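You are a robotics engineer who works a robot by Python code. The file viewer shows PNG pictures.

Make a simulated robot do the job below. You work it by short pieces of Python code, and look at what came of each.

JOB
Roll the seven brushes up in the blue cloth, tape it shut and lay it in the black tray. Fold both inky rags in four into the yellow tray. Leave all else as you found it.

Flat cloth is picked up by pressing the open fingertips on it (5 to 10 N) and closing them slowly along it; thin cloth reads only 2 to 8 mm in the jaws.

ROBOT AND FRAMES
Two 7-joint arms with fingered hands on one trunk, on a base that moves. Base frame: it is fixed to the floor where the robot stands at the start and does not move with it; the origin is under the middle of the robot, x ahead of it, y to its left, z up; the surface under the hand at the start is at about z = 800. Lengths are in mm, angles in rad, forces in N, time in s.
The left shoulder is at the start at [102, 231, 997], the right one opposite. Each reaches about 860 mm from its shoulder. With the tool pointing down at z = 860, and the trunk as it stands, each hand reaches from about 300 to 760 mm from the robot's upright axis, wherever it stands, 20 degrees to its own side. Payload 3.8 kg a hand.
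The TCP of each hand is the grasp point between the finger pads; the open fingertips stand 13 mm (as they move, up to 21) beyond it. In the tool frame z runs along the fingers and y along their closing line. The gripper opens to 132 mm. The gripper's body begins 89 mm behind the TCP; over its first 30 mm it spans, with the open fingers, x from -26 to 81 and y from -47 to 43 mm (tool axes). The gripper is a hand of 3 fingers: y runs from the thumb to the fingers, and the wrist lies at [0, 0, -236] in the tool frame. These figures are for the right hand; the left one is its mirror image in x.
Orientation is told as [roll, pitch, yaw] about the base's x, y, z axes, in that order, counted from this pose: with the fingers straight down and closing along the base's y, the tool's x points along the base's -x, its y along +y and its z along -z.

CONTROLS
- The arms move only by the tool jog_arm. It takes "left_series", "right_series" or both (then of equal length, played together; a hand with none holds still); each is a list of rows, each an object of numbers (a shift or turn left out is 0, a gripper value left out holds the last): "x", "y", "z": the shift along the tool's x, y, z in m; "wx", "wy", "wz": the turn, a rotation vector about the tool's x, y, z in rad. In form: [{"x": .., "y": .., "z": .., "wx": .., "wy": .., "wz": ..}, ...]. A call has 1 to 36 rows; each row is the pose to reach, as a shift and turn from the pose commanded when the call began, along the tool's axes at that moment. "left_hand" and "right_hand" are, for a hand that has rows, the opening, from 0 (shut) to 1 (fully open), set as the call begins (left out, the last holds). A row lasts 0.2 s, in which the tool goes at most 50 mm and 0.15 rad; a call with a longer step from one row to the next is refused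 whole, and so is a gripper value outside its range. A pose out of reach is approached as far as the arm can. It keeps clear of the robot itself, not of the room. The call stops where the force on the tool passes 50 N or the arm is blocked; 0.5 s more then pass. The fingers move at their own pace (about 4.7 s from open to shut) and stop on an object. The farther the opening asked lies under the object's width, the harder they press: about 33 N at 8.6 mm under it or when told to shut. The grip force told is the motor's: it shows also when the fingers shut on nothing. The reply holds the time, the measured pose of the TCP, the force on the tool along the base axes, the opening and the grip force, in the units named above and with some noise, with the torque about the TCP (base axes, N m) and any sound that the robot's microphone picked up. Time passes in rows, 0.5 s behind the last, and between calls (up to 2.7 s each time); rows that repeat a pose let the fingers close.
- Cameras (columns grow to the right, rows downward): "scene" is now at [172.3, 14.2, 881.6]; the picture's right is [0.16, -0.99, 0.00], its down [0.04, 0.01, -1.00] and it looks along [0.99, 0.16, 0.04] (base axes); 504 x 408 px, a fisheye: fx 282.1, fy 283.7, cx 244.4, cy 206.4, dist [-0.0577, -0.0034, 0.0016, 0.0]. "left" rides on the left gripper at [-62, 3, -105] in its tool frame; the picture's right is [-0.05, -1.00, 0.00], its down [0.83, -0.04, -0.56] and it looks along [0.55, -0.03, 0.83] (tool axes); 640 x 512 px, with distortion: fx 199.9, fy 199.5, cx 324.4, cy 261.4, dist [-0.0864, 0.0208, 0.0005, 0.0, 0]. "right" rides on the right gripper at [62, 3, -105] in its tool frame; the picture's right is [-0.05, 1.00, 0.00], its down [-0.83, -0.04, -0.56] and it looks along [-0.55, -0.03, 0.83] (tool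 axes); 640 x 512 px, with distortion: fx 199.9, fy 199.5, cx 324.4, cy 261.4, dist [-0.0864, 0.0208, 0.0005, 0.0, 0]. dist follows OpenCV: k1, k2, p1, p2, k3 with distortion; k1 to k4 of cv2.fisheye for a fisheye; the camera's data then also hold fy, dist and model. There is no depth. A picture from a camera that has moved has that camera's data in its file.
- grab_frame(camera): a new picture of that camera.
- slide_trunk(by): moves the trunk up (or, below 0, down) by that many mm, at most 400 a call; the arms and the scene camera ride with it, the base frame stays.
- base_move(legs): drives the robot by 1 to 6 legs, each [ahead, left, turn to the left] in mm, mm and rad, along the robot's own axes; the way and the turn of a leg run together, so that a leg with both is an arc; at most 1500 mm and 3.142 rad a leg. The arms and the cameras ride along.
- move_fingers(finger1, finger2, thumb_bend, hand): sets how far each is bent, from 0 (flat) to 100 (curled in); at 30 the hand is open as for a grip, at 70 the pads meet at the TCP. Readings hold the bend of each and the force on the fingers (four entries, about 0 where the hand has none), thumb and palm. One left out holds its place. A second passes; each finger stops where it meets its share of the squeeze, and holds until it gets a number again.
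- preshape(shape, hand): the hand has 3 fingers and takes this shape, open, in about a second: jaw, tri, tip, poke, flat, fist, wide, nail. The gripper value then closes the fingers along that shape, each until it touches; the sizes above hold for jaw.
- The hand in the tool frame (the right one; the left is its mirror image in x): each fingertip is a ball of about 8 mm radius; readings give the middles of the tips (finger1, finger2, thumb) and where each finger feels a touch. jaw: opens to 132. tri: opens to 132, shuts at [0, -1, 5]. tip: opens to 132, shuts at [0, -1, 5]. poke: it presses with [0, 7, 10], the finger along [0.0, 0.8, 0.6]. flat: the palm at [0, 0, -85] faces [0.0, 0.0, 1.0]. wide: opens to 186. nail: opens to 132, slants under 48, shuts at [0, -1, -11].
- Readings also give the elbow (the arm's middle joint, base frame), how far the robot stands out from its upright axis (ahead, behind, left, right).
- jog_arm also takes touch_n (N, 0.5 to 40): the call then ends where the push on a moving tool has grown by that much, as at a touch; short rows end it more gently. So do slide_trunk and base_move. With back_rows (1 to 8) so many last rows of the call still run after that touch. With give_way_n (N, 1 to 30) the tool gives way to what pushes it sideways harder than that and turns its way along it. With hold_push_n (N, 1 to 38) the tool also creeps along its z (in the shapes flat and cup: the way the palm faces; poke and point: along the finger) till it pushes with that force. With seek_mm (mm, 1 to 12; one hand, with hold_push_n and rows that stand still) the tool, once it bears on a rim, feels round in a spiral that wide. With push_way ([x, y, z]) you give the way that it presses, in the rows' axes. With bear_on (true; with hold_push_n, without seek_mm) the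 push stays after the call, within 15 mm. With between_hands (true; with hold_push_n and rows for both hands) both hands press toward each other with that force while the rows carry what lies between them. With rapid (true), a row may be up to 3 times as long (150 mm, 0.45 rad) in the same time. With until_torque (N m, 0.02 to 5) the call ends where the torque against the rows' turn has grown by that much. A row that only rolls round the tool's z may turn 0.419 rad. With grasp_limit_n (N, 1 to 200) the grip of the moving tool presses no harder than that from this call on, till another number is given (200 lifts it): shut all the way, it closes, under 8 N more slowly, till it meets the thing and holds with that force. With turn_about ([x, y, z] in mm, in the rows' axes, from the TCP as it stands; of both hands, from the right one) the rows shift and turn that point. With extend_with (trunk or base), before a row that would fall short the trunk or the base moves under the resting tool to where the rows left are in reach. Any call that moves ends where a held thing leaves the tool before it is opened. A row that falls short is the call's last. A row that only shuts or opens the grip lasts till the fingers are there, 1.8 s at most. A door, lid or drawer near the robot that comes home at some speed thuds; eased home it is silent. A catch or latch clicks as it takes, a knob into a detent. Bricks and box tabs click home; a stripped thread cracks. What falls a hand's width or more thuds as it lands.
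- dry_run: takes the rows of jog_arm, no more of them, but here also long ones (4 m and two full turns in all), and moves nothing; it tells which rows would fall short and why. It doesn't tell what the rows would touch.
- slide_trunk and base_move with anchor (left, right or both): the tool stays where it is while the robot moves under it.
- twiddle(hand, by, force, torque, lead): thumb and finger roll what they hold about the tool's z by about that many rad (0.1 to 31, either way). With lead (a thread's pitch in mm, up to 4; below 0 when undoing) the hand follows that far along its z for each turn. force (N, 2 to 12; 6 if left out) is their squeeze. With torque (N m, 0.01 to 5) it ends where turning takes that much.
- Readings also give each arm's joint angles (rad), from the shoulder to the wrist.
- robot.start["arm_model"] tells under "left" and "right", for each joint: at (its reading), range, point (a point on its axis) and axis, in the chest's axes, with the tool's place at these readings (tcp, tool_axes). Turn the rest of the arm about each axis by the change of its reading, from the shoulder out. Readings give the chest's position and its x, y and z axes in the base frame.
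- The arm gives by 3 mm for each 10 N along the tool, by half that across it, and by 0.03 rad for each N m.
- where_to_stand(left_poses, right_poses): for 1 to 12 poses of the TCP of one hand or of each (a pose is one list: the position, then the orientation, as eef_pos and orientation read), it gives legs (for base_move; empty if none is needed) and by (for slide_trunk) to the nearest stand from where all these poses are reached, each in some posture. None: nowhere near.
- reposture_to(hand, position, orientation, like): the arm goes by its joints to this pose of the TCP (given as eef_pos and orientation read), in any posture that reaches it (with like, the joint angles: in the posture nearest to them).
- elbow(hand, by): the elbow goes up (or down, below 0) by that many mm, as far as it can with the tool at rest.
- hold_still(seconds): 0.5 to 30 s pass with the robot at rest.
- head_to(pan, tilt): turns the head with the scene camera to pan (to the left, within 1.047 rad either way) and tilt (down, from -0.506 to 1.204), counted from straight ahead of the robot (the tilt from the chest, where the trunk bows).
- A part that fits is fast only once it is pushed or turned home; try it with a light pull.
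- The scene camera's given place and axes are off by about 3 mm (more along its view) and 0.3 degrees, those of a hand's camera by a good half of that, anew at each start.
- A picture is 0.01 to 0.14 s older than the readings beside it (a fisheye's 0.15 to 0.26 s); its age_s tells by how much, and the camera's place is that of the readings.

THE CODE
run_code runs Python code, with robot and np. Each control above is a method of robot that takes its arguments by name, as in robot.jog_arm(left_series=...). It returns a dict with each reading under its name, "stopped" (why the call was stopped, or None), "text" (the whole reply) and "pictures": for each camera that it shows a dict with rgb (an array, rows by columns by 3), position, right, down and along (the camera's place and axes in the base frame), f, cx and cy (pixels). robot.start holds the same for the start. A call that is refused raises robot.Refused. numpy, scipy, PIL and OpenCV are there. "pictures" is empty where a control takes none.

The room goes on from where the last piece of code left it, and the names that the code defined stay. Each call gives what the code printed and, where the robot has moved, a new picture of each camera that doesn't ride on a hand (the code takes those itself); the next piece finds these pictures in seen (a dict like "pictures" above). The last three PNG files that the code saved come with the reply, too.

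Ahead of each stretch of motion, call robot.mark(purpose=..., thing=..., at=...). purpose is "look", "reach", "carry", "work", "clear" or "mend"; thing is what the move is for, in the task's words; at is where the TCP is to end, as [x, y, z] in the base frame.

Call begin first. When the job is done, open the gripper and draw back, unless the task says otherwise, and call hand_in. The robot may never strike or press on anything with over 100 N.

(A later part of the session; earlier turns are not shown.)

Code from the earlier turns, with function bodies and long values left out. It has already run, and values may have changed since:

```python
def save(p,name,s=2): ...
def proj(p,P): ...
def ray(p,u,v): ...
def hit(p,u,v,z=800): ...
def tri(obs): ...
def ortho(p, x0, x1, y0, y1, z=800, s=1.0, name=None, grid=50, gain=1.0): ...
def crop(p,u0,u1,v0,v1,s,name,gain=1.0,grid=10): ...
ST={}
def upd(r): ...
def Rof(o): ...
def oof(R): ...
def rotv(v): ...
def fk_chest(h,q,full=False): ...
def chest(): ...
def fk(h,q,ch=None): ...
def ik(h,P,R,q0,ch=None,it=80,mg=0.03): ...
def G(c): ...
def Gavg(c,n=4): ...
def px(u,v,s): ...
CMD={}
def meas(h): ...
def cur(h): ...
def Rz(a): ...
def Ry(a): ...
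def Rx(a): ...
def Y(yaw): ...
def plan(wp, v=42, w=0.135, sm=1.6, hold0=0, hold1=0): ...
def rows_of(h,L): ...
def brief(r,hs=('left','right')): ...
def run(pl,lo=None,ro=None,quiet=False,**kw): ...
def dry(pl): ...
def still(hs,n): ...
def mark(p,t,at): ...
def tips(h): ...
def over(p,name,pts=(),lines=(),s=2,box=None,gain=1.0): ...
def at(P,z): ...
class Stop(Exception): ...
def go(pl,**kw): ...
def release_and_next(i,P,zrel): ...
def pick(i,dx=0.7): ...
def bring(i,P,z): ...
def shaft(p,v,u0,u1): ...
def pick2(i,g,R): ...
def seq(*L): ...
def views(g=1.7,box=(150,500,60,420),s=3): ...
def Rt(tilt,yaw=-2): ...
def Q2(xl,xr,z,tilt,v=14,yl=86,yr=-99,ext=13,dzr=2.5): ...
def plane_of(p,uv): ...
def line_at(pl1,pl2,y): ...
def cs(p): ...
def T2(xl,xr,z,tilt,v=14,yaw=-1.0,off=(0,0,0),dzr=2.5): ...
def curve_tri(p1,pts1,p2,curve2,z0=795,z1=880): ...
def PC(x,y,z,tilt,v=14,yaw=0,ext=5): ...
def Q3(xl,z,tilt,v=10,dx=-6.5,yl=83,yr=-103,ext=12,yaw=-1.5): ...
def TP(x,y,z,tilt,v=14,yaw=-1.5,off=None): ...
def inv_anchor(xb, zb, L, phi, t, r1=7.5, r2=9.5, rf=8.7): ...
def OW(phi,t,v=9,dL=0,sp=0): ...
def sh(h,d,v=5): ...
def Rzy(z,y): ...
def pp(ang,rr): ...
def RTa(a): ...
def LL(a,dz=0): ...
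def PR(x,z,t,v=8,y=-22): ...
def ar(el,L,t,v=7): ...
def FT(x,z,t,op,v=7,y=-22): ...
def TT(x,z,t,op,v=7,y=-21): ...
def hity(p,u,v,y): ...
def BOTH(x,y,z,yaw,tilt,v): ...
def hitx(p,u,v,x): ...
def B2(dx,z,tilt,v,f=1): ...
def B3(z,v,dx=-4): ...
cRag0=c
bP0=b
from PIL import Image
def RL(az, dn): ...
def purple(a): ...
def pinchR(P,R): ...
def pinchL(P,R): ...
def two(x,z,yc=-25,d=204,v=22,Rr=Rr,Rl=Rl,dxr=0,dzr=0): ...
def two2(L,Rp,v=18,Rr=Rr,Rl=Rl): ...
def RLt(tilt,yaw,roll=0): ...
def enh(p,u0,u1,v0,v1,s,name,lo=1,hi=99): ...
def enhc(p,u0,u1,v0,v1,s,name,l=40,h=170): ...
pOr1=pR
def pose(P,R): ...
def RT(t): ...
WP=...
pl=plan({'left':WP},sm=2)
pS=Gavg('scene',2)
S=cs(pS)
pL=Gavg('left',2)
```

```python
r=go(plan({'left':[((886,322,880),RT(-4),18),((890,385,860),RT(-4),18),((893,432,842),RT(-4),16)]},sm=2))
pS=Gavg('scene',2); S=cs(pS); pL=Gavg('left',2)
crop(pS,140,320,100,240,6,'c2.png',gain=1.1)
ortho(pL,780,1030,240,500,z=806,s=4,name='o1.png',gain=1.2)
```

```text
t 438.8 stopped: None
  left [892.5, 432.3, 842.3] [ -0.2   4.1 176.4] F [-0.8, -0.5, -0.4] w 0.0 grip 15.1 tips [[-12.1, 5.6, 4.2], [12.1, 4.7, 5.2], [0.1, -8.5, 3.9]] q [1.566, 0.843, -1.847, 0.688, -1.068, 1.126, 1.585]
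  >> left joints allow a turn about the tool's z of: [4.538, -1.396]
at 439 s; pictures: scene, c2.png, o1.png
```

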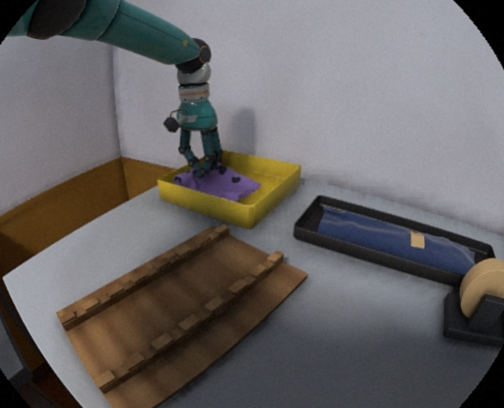

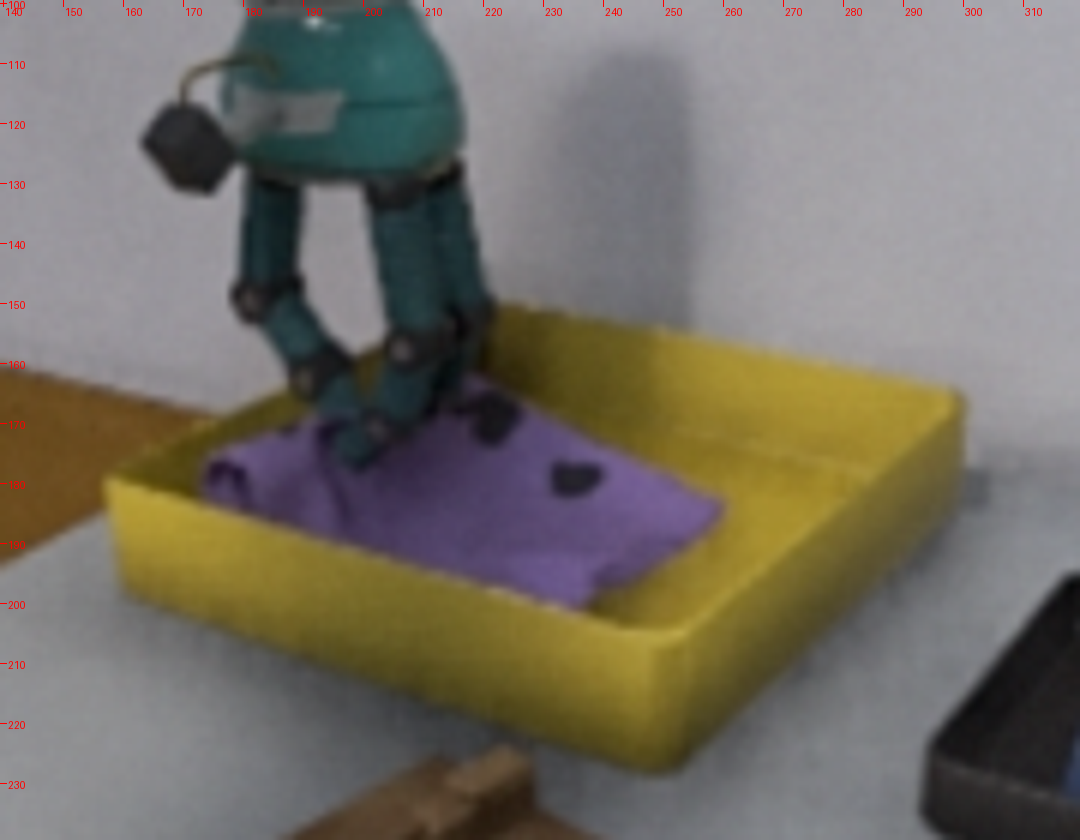

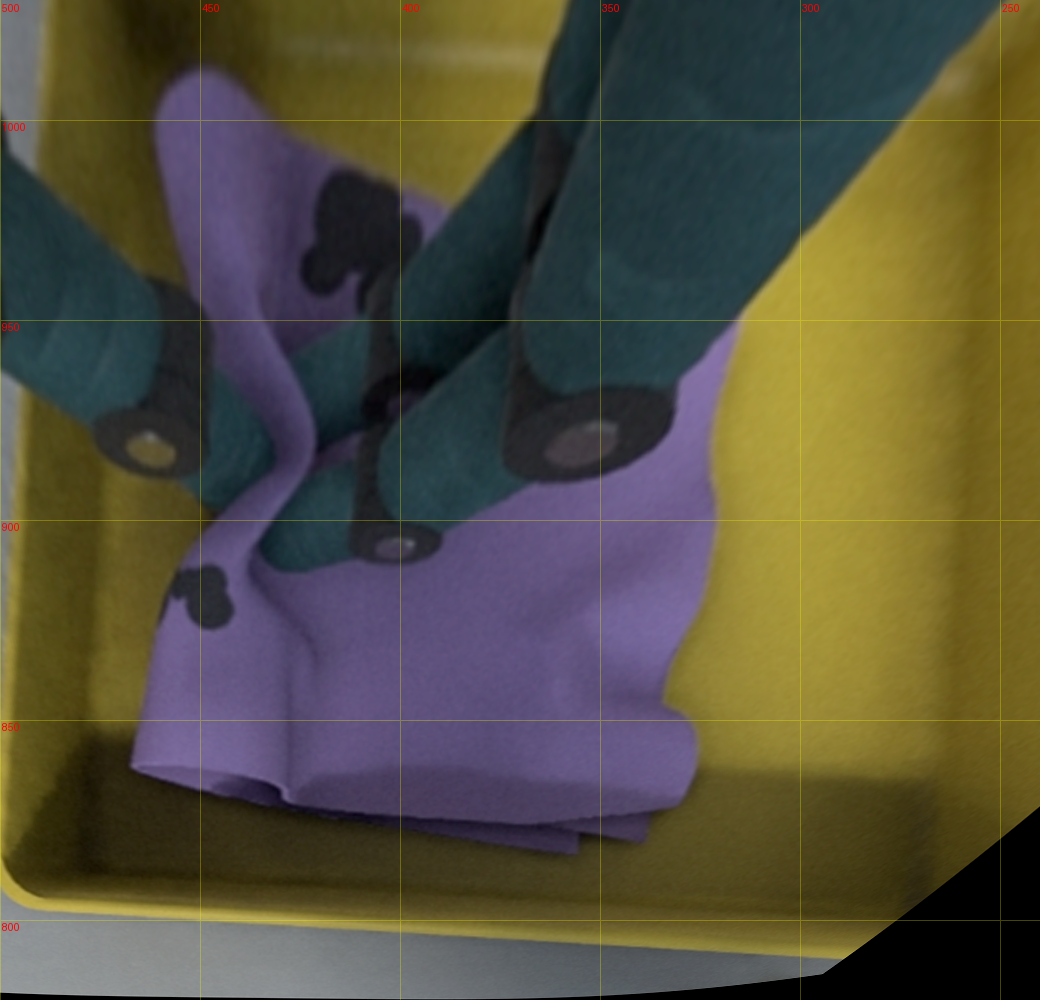

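```python
r=go(plan({'left':[((893,430,832),RT(-4),6)]}),quiet=True)
mark('clear','purple inky rag',(860,390,930))
Pl,_=cur('left')
r=go(plan({'left':[(Pl+[0,-1,3],None,0.9),(Pl+[0,0,30],None,10),((862,392,925),RT(-6),26)]}),lo=24)
pS=Gavg('scene',3); S=cs(pS); pL=Gavg('left',3)
crop(pS,140,320,100,240,6,'c2.png',gain=1.1)
ortho(pL,780,1030,240,500,z=808,s=4,name='o1.png',gain=1.2)
```

```text
t 443.3 stopped: None
  left [861.5, 392.0, 925.3] [ -0.6   6.  176.4] F [-0.7, 0.0, -0.4] w 23.1 grip 0.0 tips [[-11.7, 19.8, 4.6], [11.6, 19.9, 5.0], [0.2, -20.0, 3.3]] q [1.817, 1.054, -1.946, 1.187, -1.147, 1.091, 1.885]
  >> left joints allow a turn about the tool's z of: [4.887, -1.222]
at 443 s; pictures: scene, c2.png, o1.png
```

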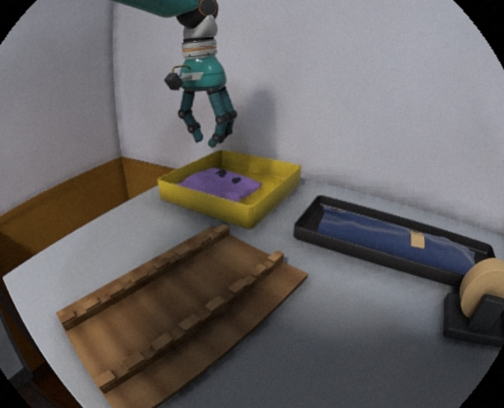

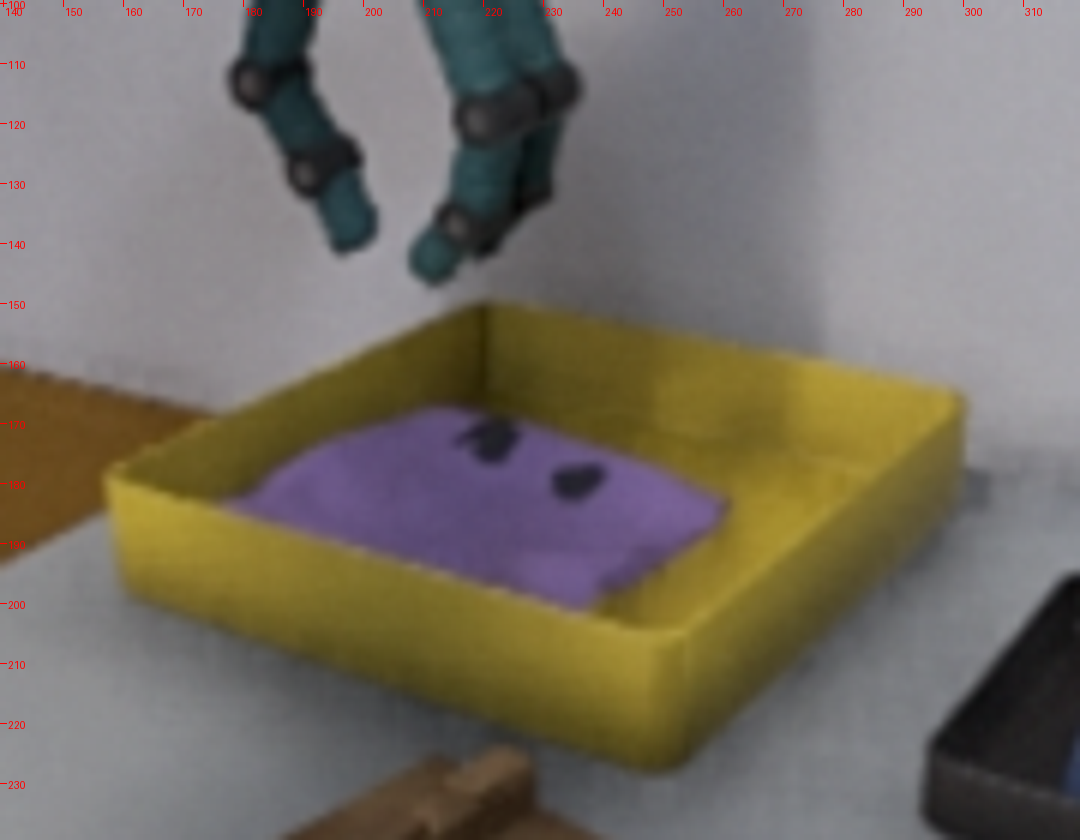

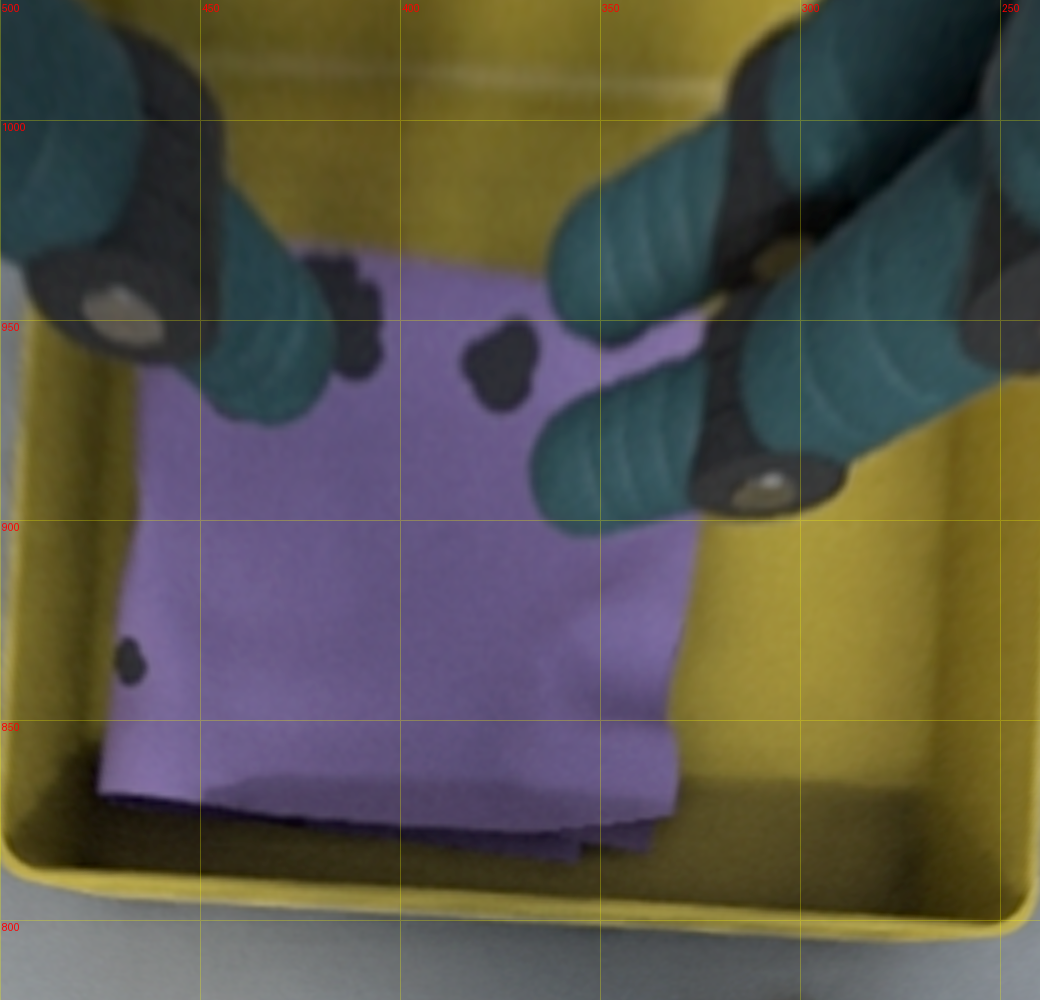

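```python
def ouv(p,x,y,z): return tuple(proj(p,np.array([x,y,z],float))[0])
print('blot small',tri([(S,235.5,179.5),(pL,*ouv(pL,939,374.5,808))]))
print('blot big',tri([(S,222.5,175),(pL,*ouv(pL,942,411,808))]))
print('blot big',tri([(S,222.5,170.5),(pL,*ouv(pL,962,417,808))]))
pR=Gavg('right',4); pOr2=pR
Image.fromarray(pR['rgb']).resize((1280,1024)).save('r.png')
crop(pOr1,170,350,60,250,6,'c1.png',gain=1.0)
ortho(pOr1,470,720,-520,-260,z=805,s=4,name='o1.png',gain=1.0)
```

```text
blot small (array([932.79596571, 375.93186265, 815.25522649]), array([1.2, 1.2]))
blot big (array([934.3895067 , 410.46296803, 818.04609551]), array([0.5, 0.5]))
blot big (array([946.93471566, 416.4804714 , 824.1031396 ]), array([2.2, 2.2]))
at 443 s; pictures: r.png, c1.png, o1.png
```

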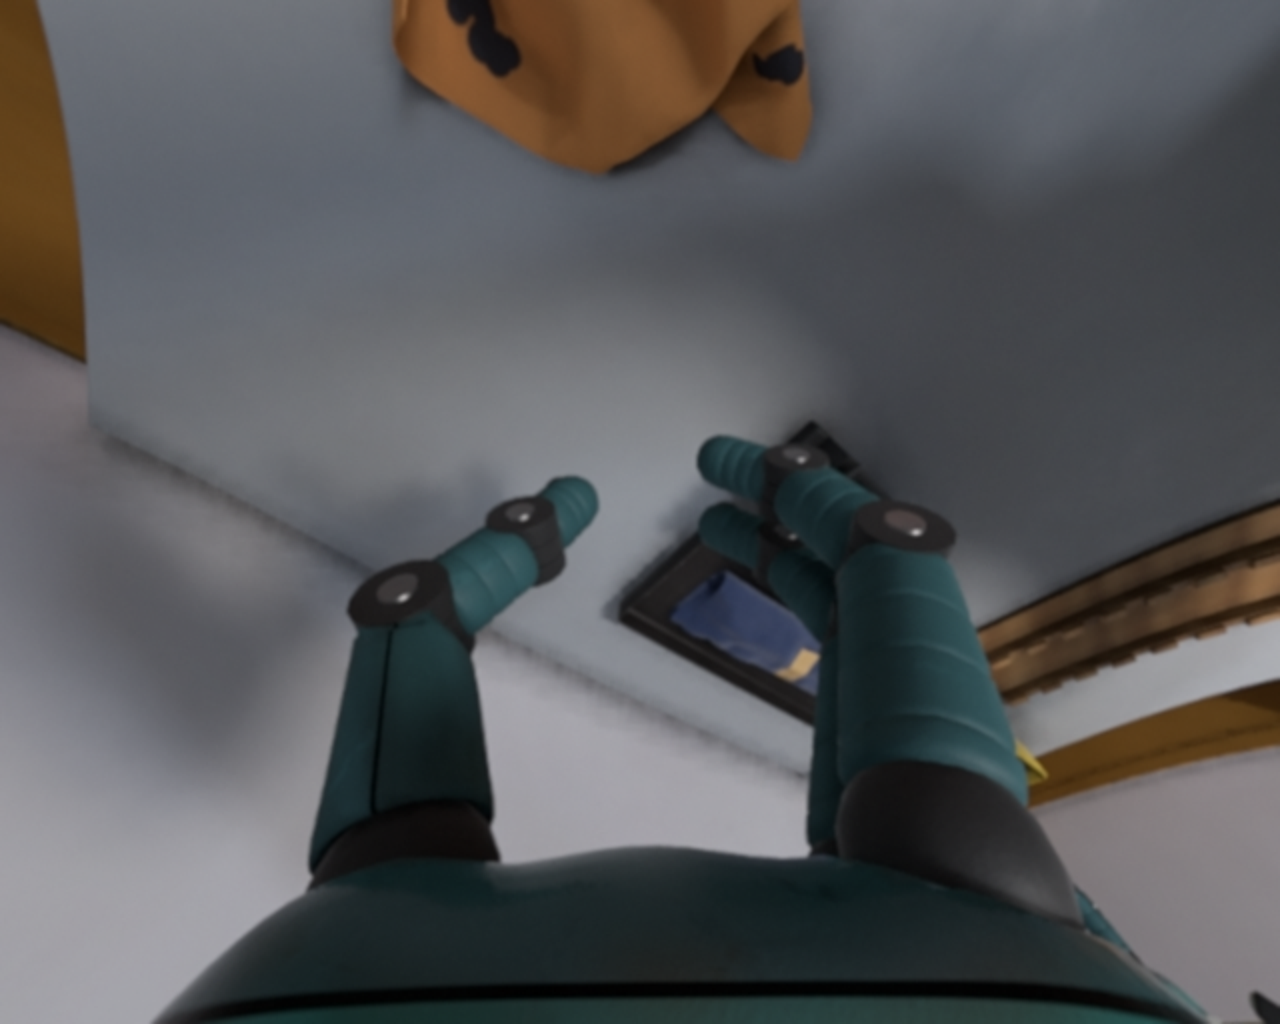

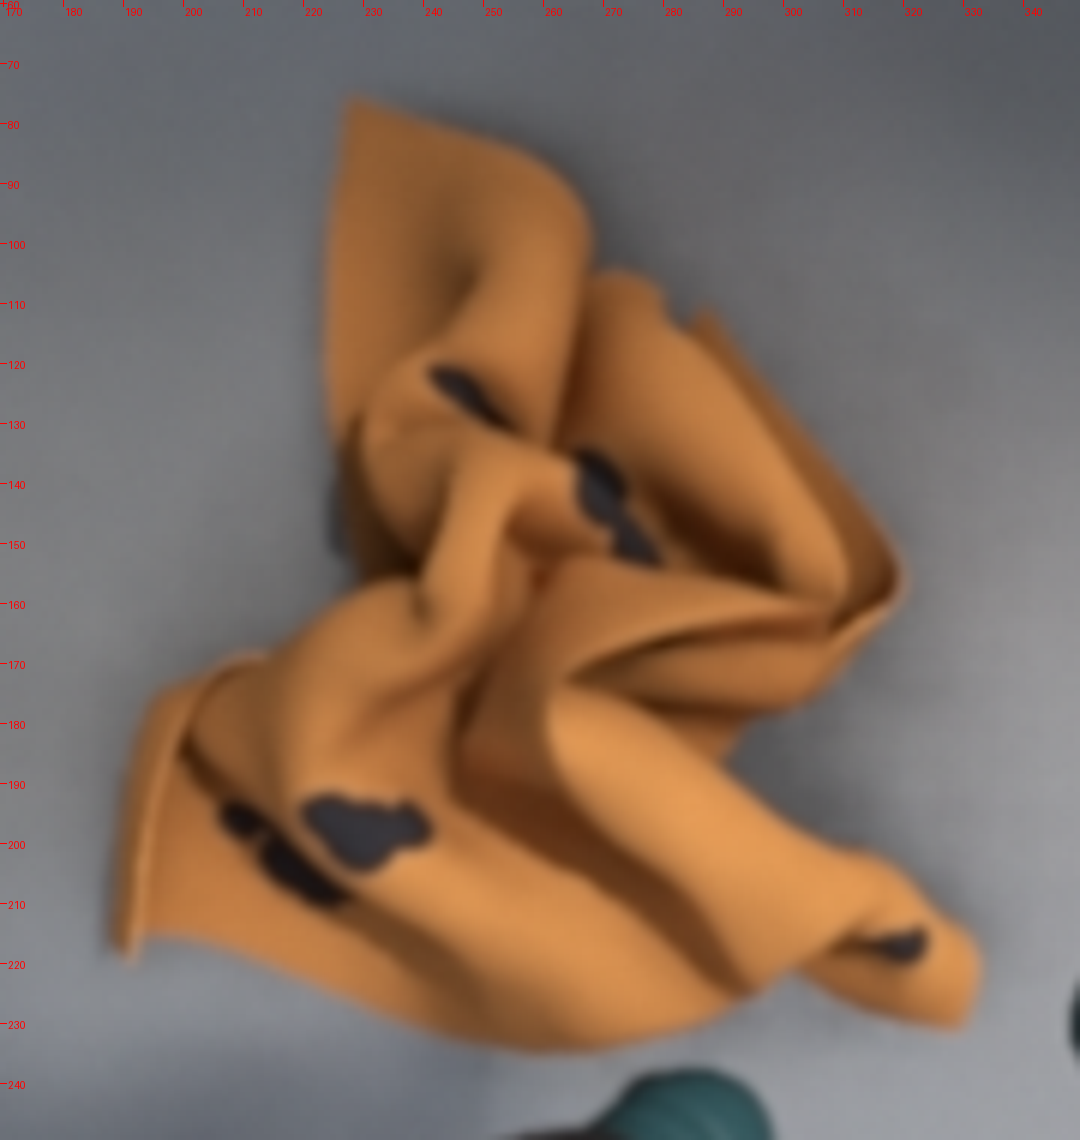

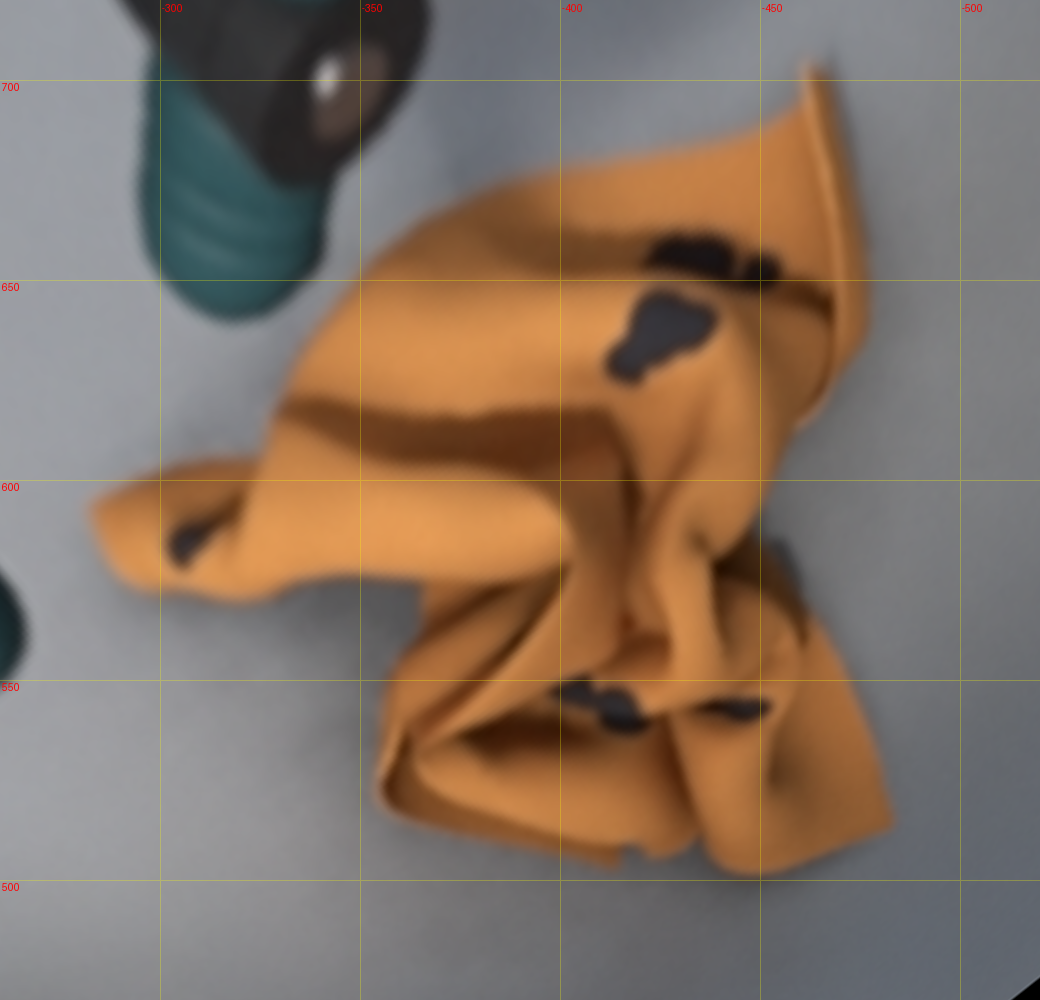

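```python
crop(bP0,415,530,95,200,9,'c1.png',gain=1.2)
crop(cRag0,270,350,145,215,12,'c2.png',gain=1.3)
crop(pOr1,175,255,155,235,12,'c3.png',gain=1.0)
```

```text
at 443 s; pictures: c1.png, c2.png, c3.png
```

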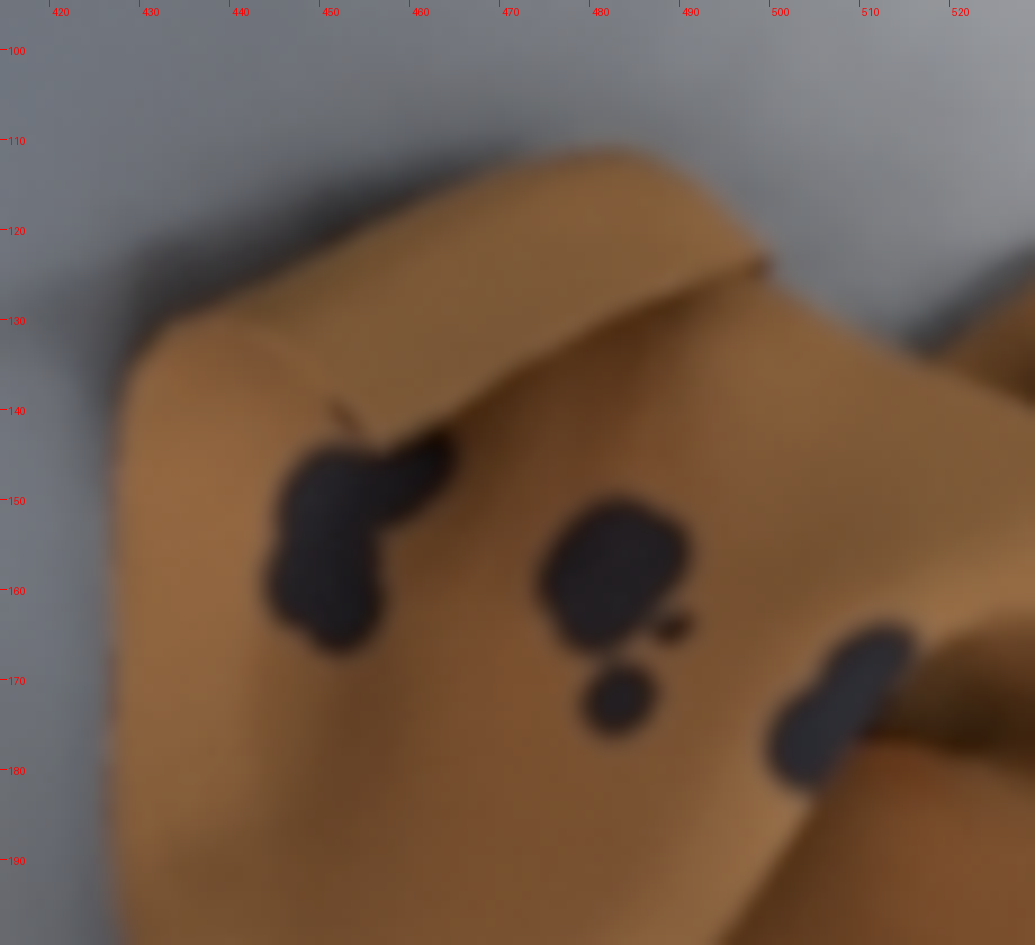

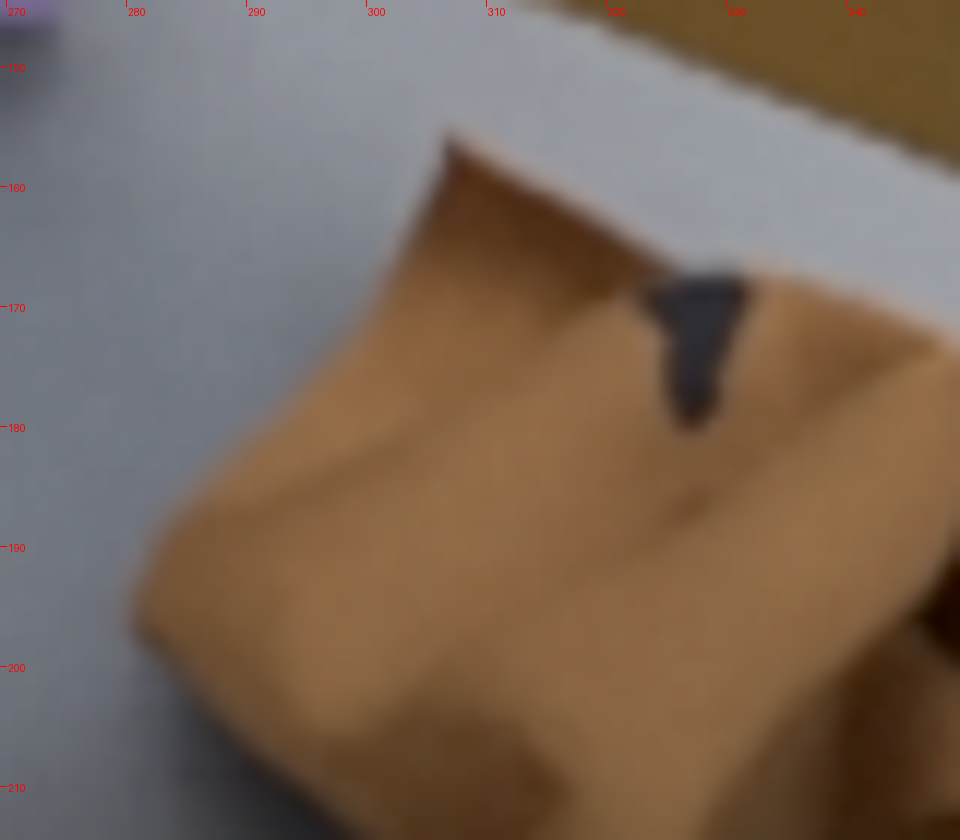

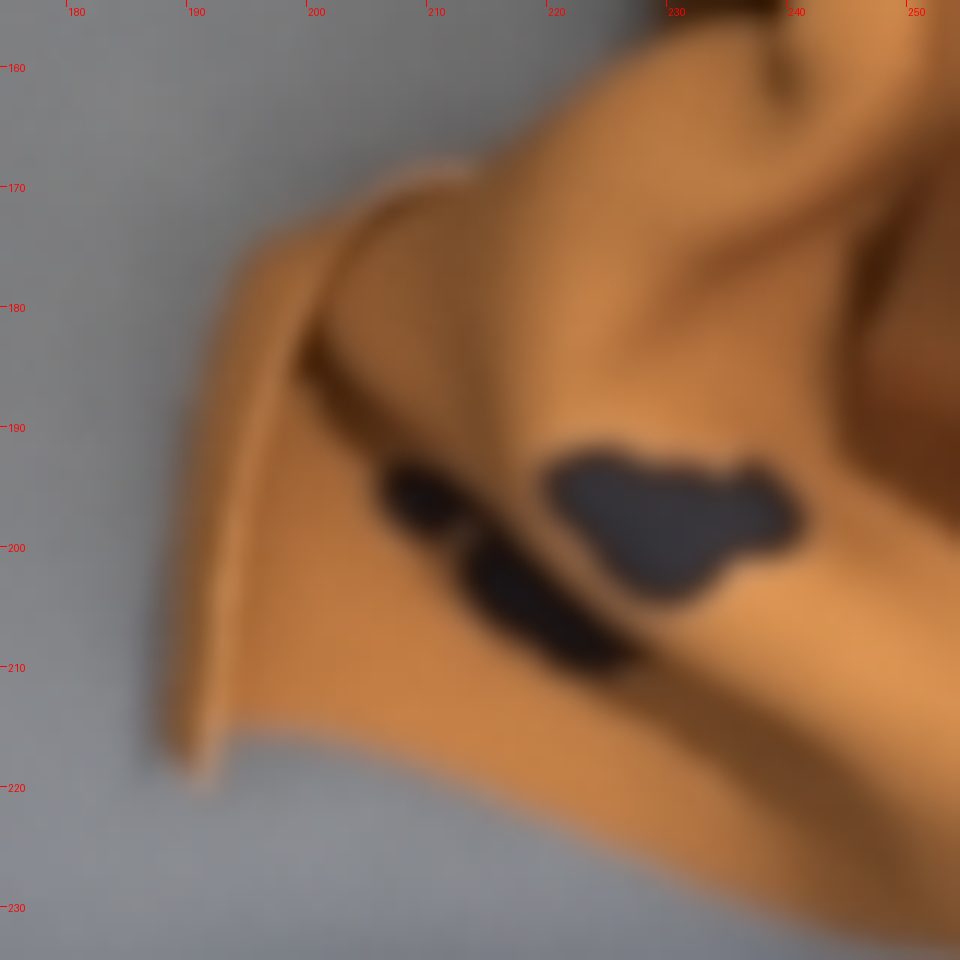

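```python
C0=cs(cRag0)
print('F',tri([(bP0,457,145),(pOr1,191.5,220)]),tri([(bP0,457,145),(pOr1,191.5,220),(C0,307,155.5)]))
print('side edge',curve_tri(bP0,[(457,145),(465,140),(475,133.5),(488,127),(500,123)],pOr1,[(191.5,220),(193,205),(195.5,192),(200,180),(205,171),(211,168)],800,870))
print('F-G edge',curve_tri(pOr1,[(193,216),(198,215.5),(205,216.5),(215,221),(228,227),(240,231.5)],bP0,[(457,145),(450,137),(438,130),(430,134),(427.5,145),(427,165),(427,190),(428,200)],800,870))
print('blot',tri([(bP0,507.5,174),(pOr1,229.5,197.5)]), tri([(bP0,482,158),(pOr1,219,204)]))
print('E',tri([(bP0,612,82),(pOr1,228,75.5)]))
print('G',tri([(pOr1,330,230),(pOr2,398,79)]))
```

```text
F (array([ 671.95905271, -445.75134594,  847.0263064 ]), array([0.6, 0.6])) (array([ 667.77130978, -446.70905585,  842.6864801 ]), array([2.5, 5.8, 7. ]))
side edge [[ 672.3 -445.2  847.1    1.1]
 [ 664.3 -448.9  845.1    0.1]
 [ 653.  -453.7  840.4    0.1]
 [ 637.5 -458.4  834.2    0. ]
 [ 613.5 -460.9  816.9    0. ]]
F-G edge [[ 672.7 -449.9  836.6    0. ]
 [ 684.5 -451.9  813.4    0.1]
 [ 683.  -444.1  808.6    0.1]
 [ 681.  -429.2  808.4    0. ]
 [ 678.1 -409.2  808.9    0.1]
 [ 674.4 -391.2  808.2    0.1]]
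blot (array([ 613.78943371, -416.63488659,  849.32487167]), array([0.1, 0.1])) (array([ 636.33315433, -429.13829481,  835.59669911]), array([1.9, 1.9]))
E (array([ 513.11027995, -482.77039983,  804.9412261 ]), array([0.5, 0.5]))
G (array([ 591.81985192, -282.93162296,  804.53001455]), array([0.3, 0.3]))
at 443 s; pictures: none, as the robot has not moved
```

```python
pl=plan({'right':[((680,-400,930),Y(26)),((661,-453,872),Y(20))],'left':[((800,320,975),Rz(45)@RL(-90,75)),((730,215,1000),RL(-78,52))]},w=0.145)
r=dry(pl)
mark('reach','orange inky rag',(661,-453,833))
r=go(pl,ro=28,lo=32)
pR=Gavg('right',3); pOr3=pR
over(pR,'c1.png',pts=[(672,-446,847),(653,-453.7,840.4),(637.5,-458.4,834.2),(684.5,-452,813.4)],box=(230,430,130,330),s=5)
```

```text
dry 12 rows: every row is in reach
left fingertips at the last pose, as now bent (base frame): [[709.0, 217.0, 989.0], [713.0, 198.0, 1004.0], [751.0, 217.0, 997.0]]
right fingertips at the last pose, as now bent (base frame): [[642.0, -437.0, 867.0], [664.0, -428.0, 867.0], [669.0, -476.0, 868.0]]
t 446.1 stopped: None
  right [661.0, -453.2, 872.8] [ 0.1  0.  20.2] F [-0.3, 0.2, 0.3] w 28.1 grip 0.0 tips [[11.5, 22.5, 4.9], [-11.8, 22.3, 3.9], [-0.2, -24.4, 3.9]] q [1.55, 1.669, -1.84, 1.672, 1.803, -1.04, -1.7]
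  left [730.2, 214.9, 1000.6] [  0.2  38.1 102.1] F [-0.4, 0.4, 0.8] w 30.8 grip 0.1 tips [[-12.1, 24.7, 5.1], [12.3, 24.0, 6.0], [-0.3, -24.8, 3.3]] q [1.707, 1.419, -1.616, 1.915, -0.92, 0.761, 0.766]
  >> left joints allow a turn about the tool's z of: [4.014, -2.967]
  >> right joints allow a turn about the tool's z of: [4.712, -1.222]
at 446 s; pictures: scene, c1.png
```

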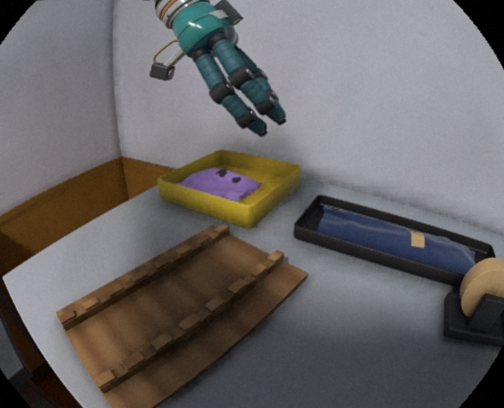

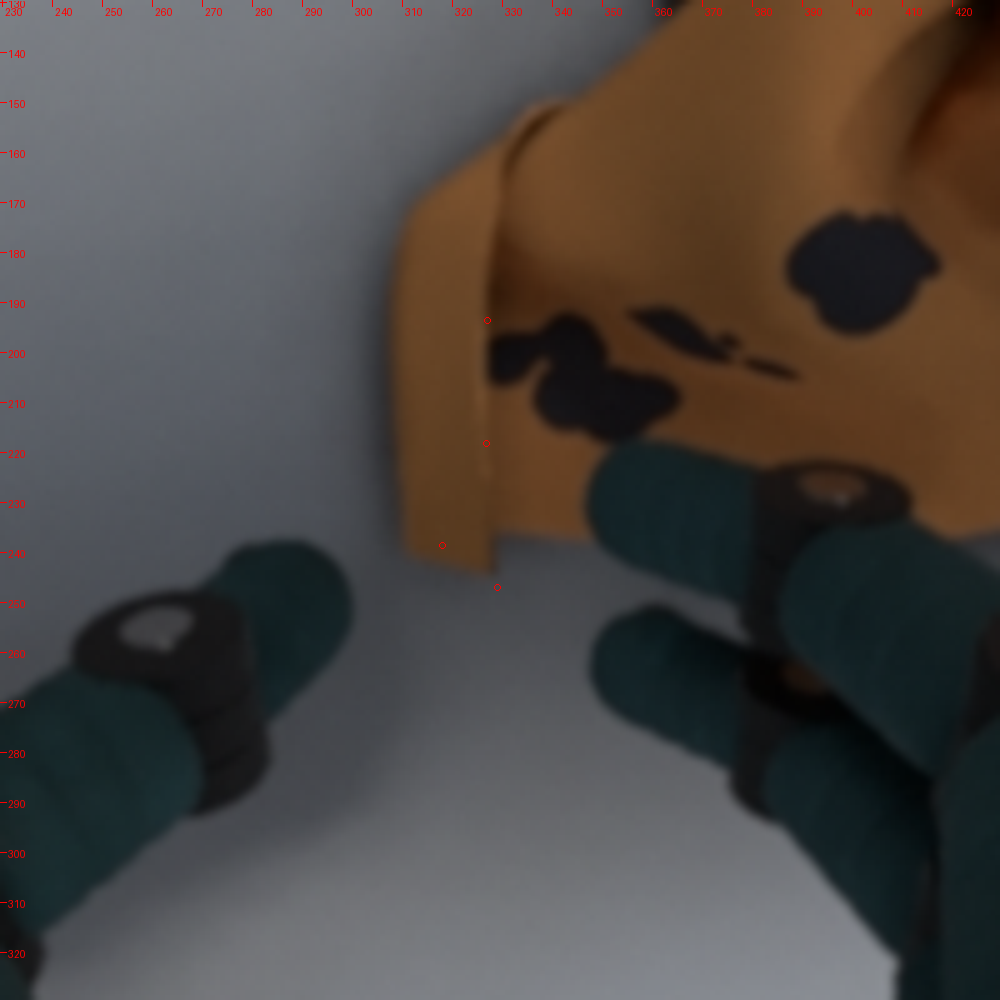

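```python
r=go(plan({'right':[((660.5,-454,850),Y(20),14),((660.5,-456,832),Y(20),8)]}),ro=24,quiet=True)
p1=G('right')
r=run(still(['right'],1),ro=0,grasp_limit_n=13)
pR=Gavg('right',3)
crop(p1,230,430,130,330,4,'c1.png',gain=1.5)
crop(pR,230,430,130,330,5,'c2.png',gain=1.5)
```

```text
t 449.9 stopped: None
  right [660.8, -455.5, 832.6] [ 0.  -0.1 20.2] F [-0.2, 0.0, 0.1] w 0.0 grip 13.1 tips [[11.7, 4.9, 7.0], [-11.8, 1.0, 4.5], [-0.2, -6.7, 5.1]] q [1.464, 1.609, -1.85, 1.628, 1.794, -0.944, -1.705]
  >> left_mean force: [-0.33, 0.41, 0.81]
  >> right_mean force: [-0.16, 0.13, 0.1]
  >> right joints allow a turn about the tool's z of: [4.712, -1.222]
at 450 s; pictures: scene, c1.png, c2.png
```

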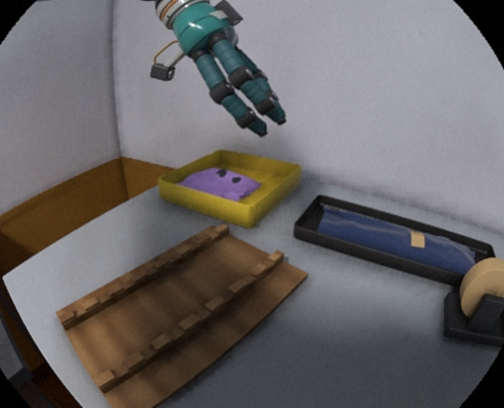

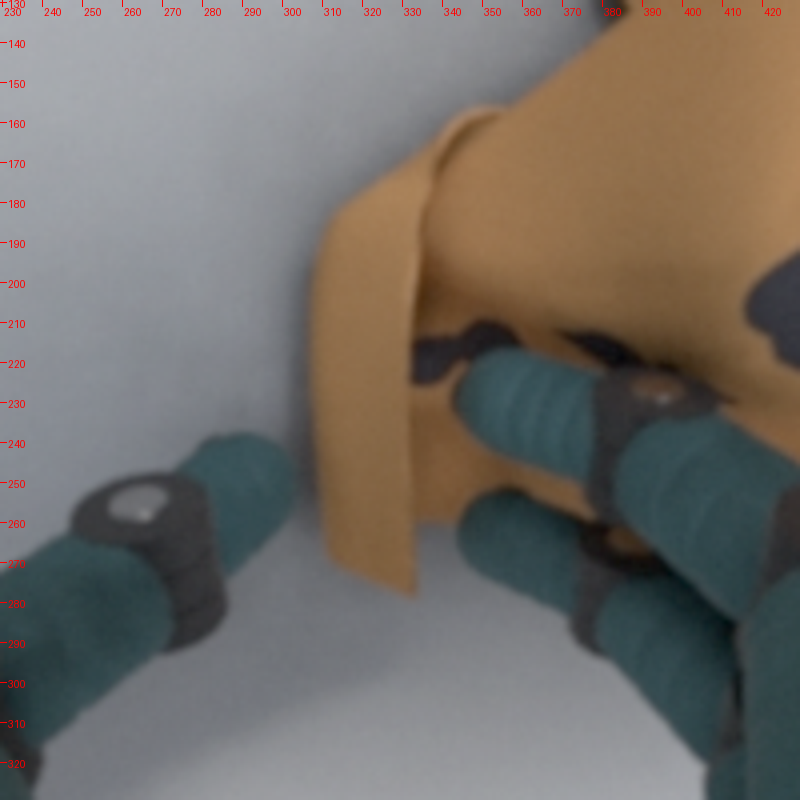

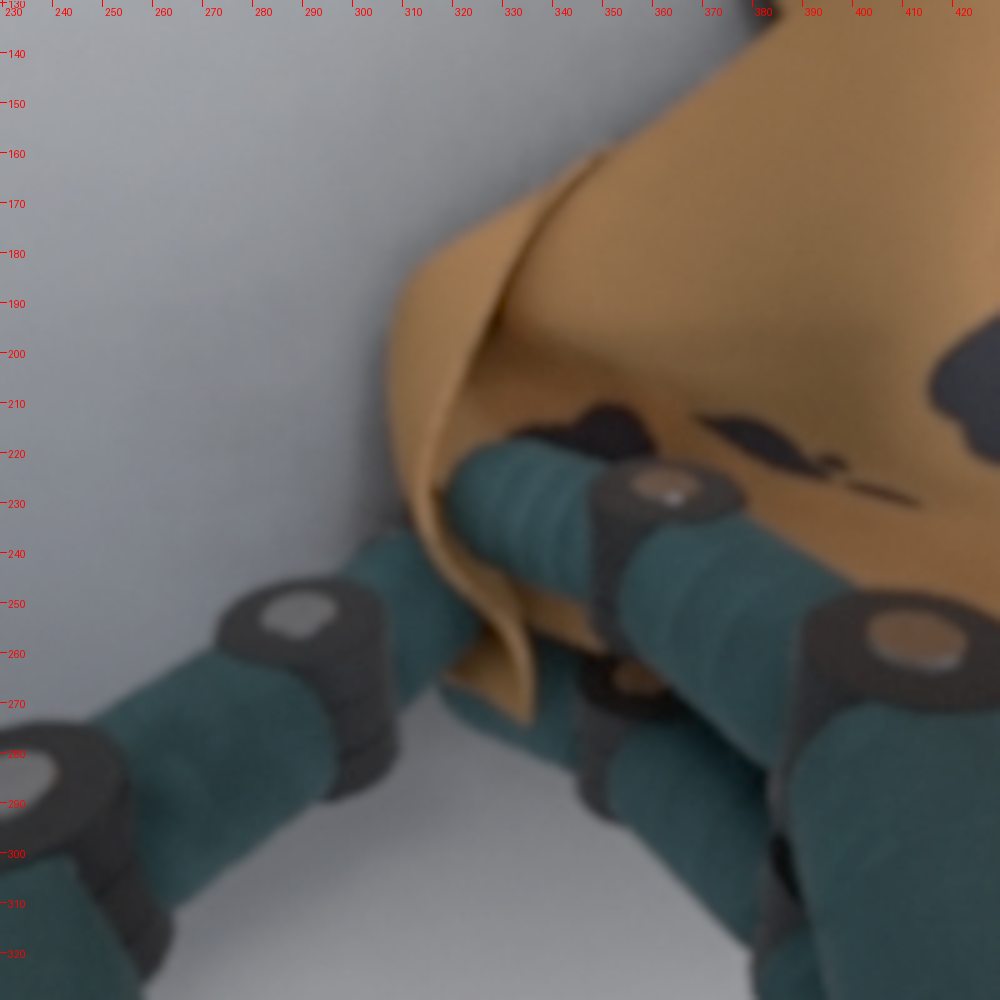

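```python
pl=plan({'right':[((652,-448,870),Y(18),16),((620,-415,980),Y(0),30),((640,-370,1110),Y(-25),32),((690,-310,1210),Y(-50),30)]},sm=4.5)
r=dry(pl)
mark('carry','orange inky rag',(690,-310,1210))
if 'every row' in r['text']:
    r=go(pl)
    pR=G('right'); Image.fromarray(pR['rgb']).resize((1280,1024)).save('r.png')
```

```text
dry 20 rows: every row is in reach
right fingertips at the last pose, as now bent (base frame): [[686.0, -298.0, 1203.0], [699.0, -318.0, 1205.0], [684.0, -314.0, 1205.0]]
t 454.4 stopped: None
  right [689.7, -309.5, 1210.4] [  0.1  -0.1 -49.9] F [0.0, 0.1, -0.4] w 0.0 grip 12.9 tips [[11.7, 4.9, 7.0], [-12.1, 0.5, 4.6], [-0.2, -6.7, 5.1]] q [2.138, 1.501, -1.478, 1.562, 2.007, -1.895, -0.141]
  >> right joints allow a turn about the tool's z of: [3.142, -2.793]
at 455 s; pictures: scene, r.png
```

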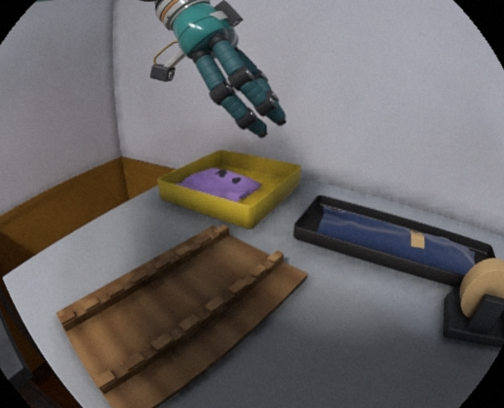

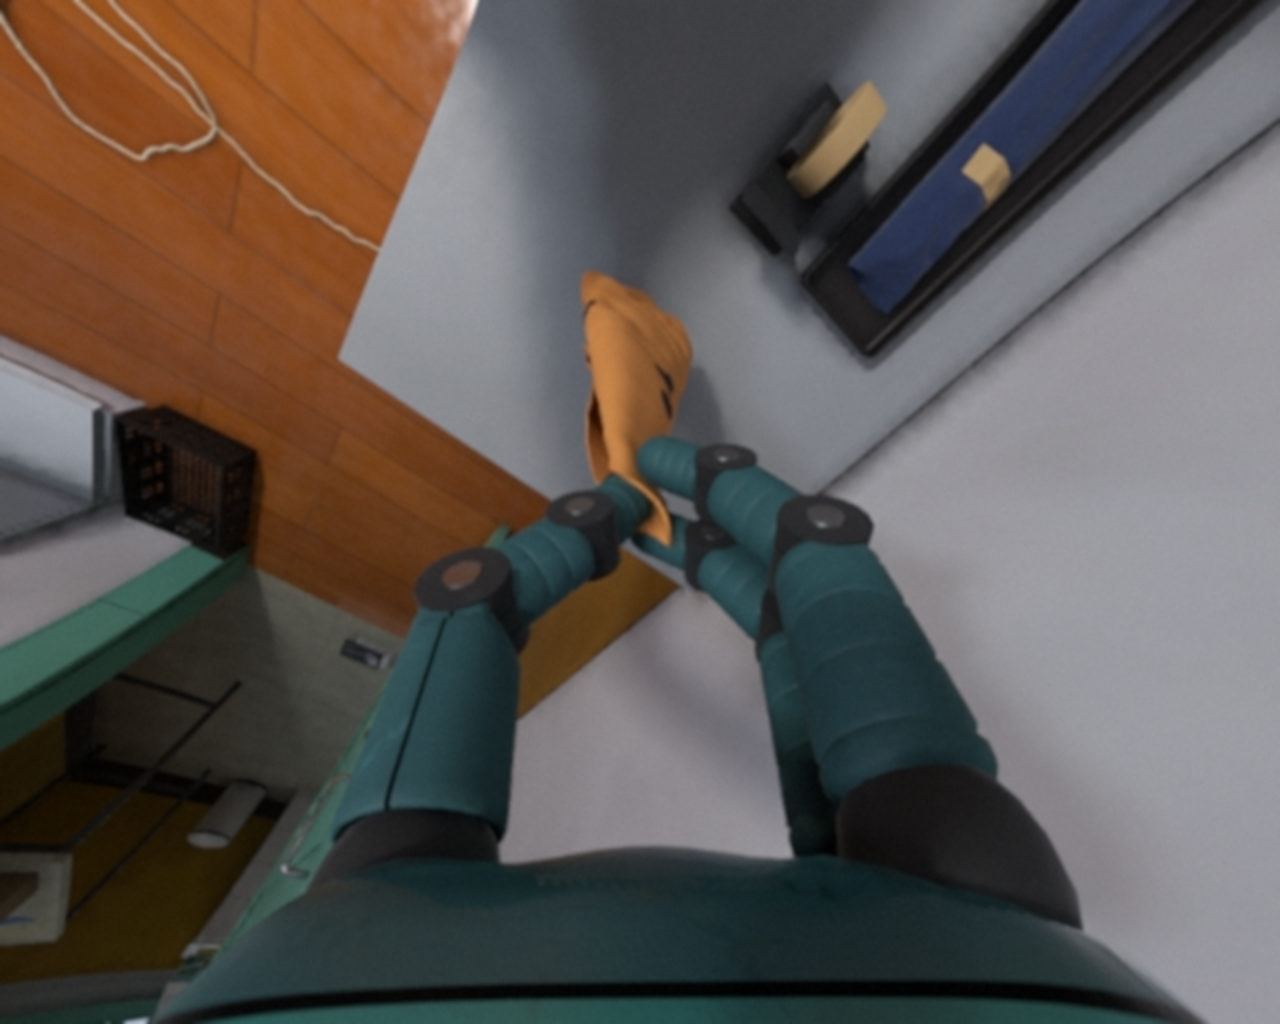

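```python
mark('carry','orange inky rag',(504,-364,1210))
r=upd(robot.base_move(legs=[[-186,-53,0]])); CMD.clear(); brief(r)
r=upd(robot.head_to(pan=-0.3,tilt=0.56))
print(ST['chest position'],ST['chest axes'])
pS=G('scene'); S=cs(pS); pR=G('right')
crop(pS,300,504,0,260,4,'c2.png',gain=1.1)
crop(pR,250,400,100,290,5,'c1.png',gain=1.0)
```

```text
t 456.9 stopped: None
  left [543.8, 162.9, 1000.1] [  0.3  38.  102.3] F [-0.3, 0.6, 0.6] w 30.8 grip 0.0 tips [[-12.1, 24.7, 5.1], [12.3, 24.0, 6.0], [-0.3, -24.8, 3.3]] q [1.703, 1.417, -1.618, 1.915, -0.92, 0.761, 0.766]
  right [504.7, -362.0, 1209.7] [  0.   -0.1 -49.8] F [0.1, 0.3, -0.2] w 0.0 grip 12.9 tips [[11.7, 4.9, 7.0], [-12.1, 0.5, 4.6], [-0.2, -6.7, 5.1]] q [2.136, 1.501, -1.478, 1.562, 2.007, -1.894, -0.141]
[68.5, 0.8, 1176.6] [[0.9862, -0.0038, -0.1654], [0.0039, 1.0, 0.0], [0.1654, -0.0007, 0.9862]]
at 459 s; pictures: scene, c2.png, c1.png
```

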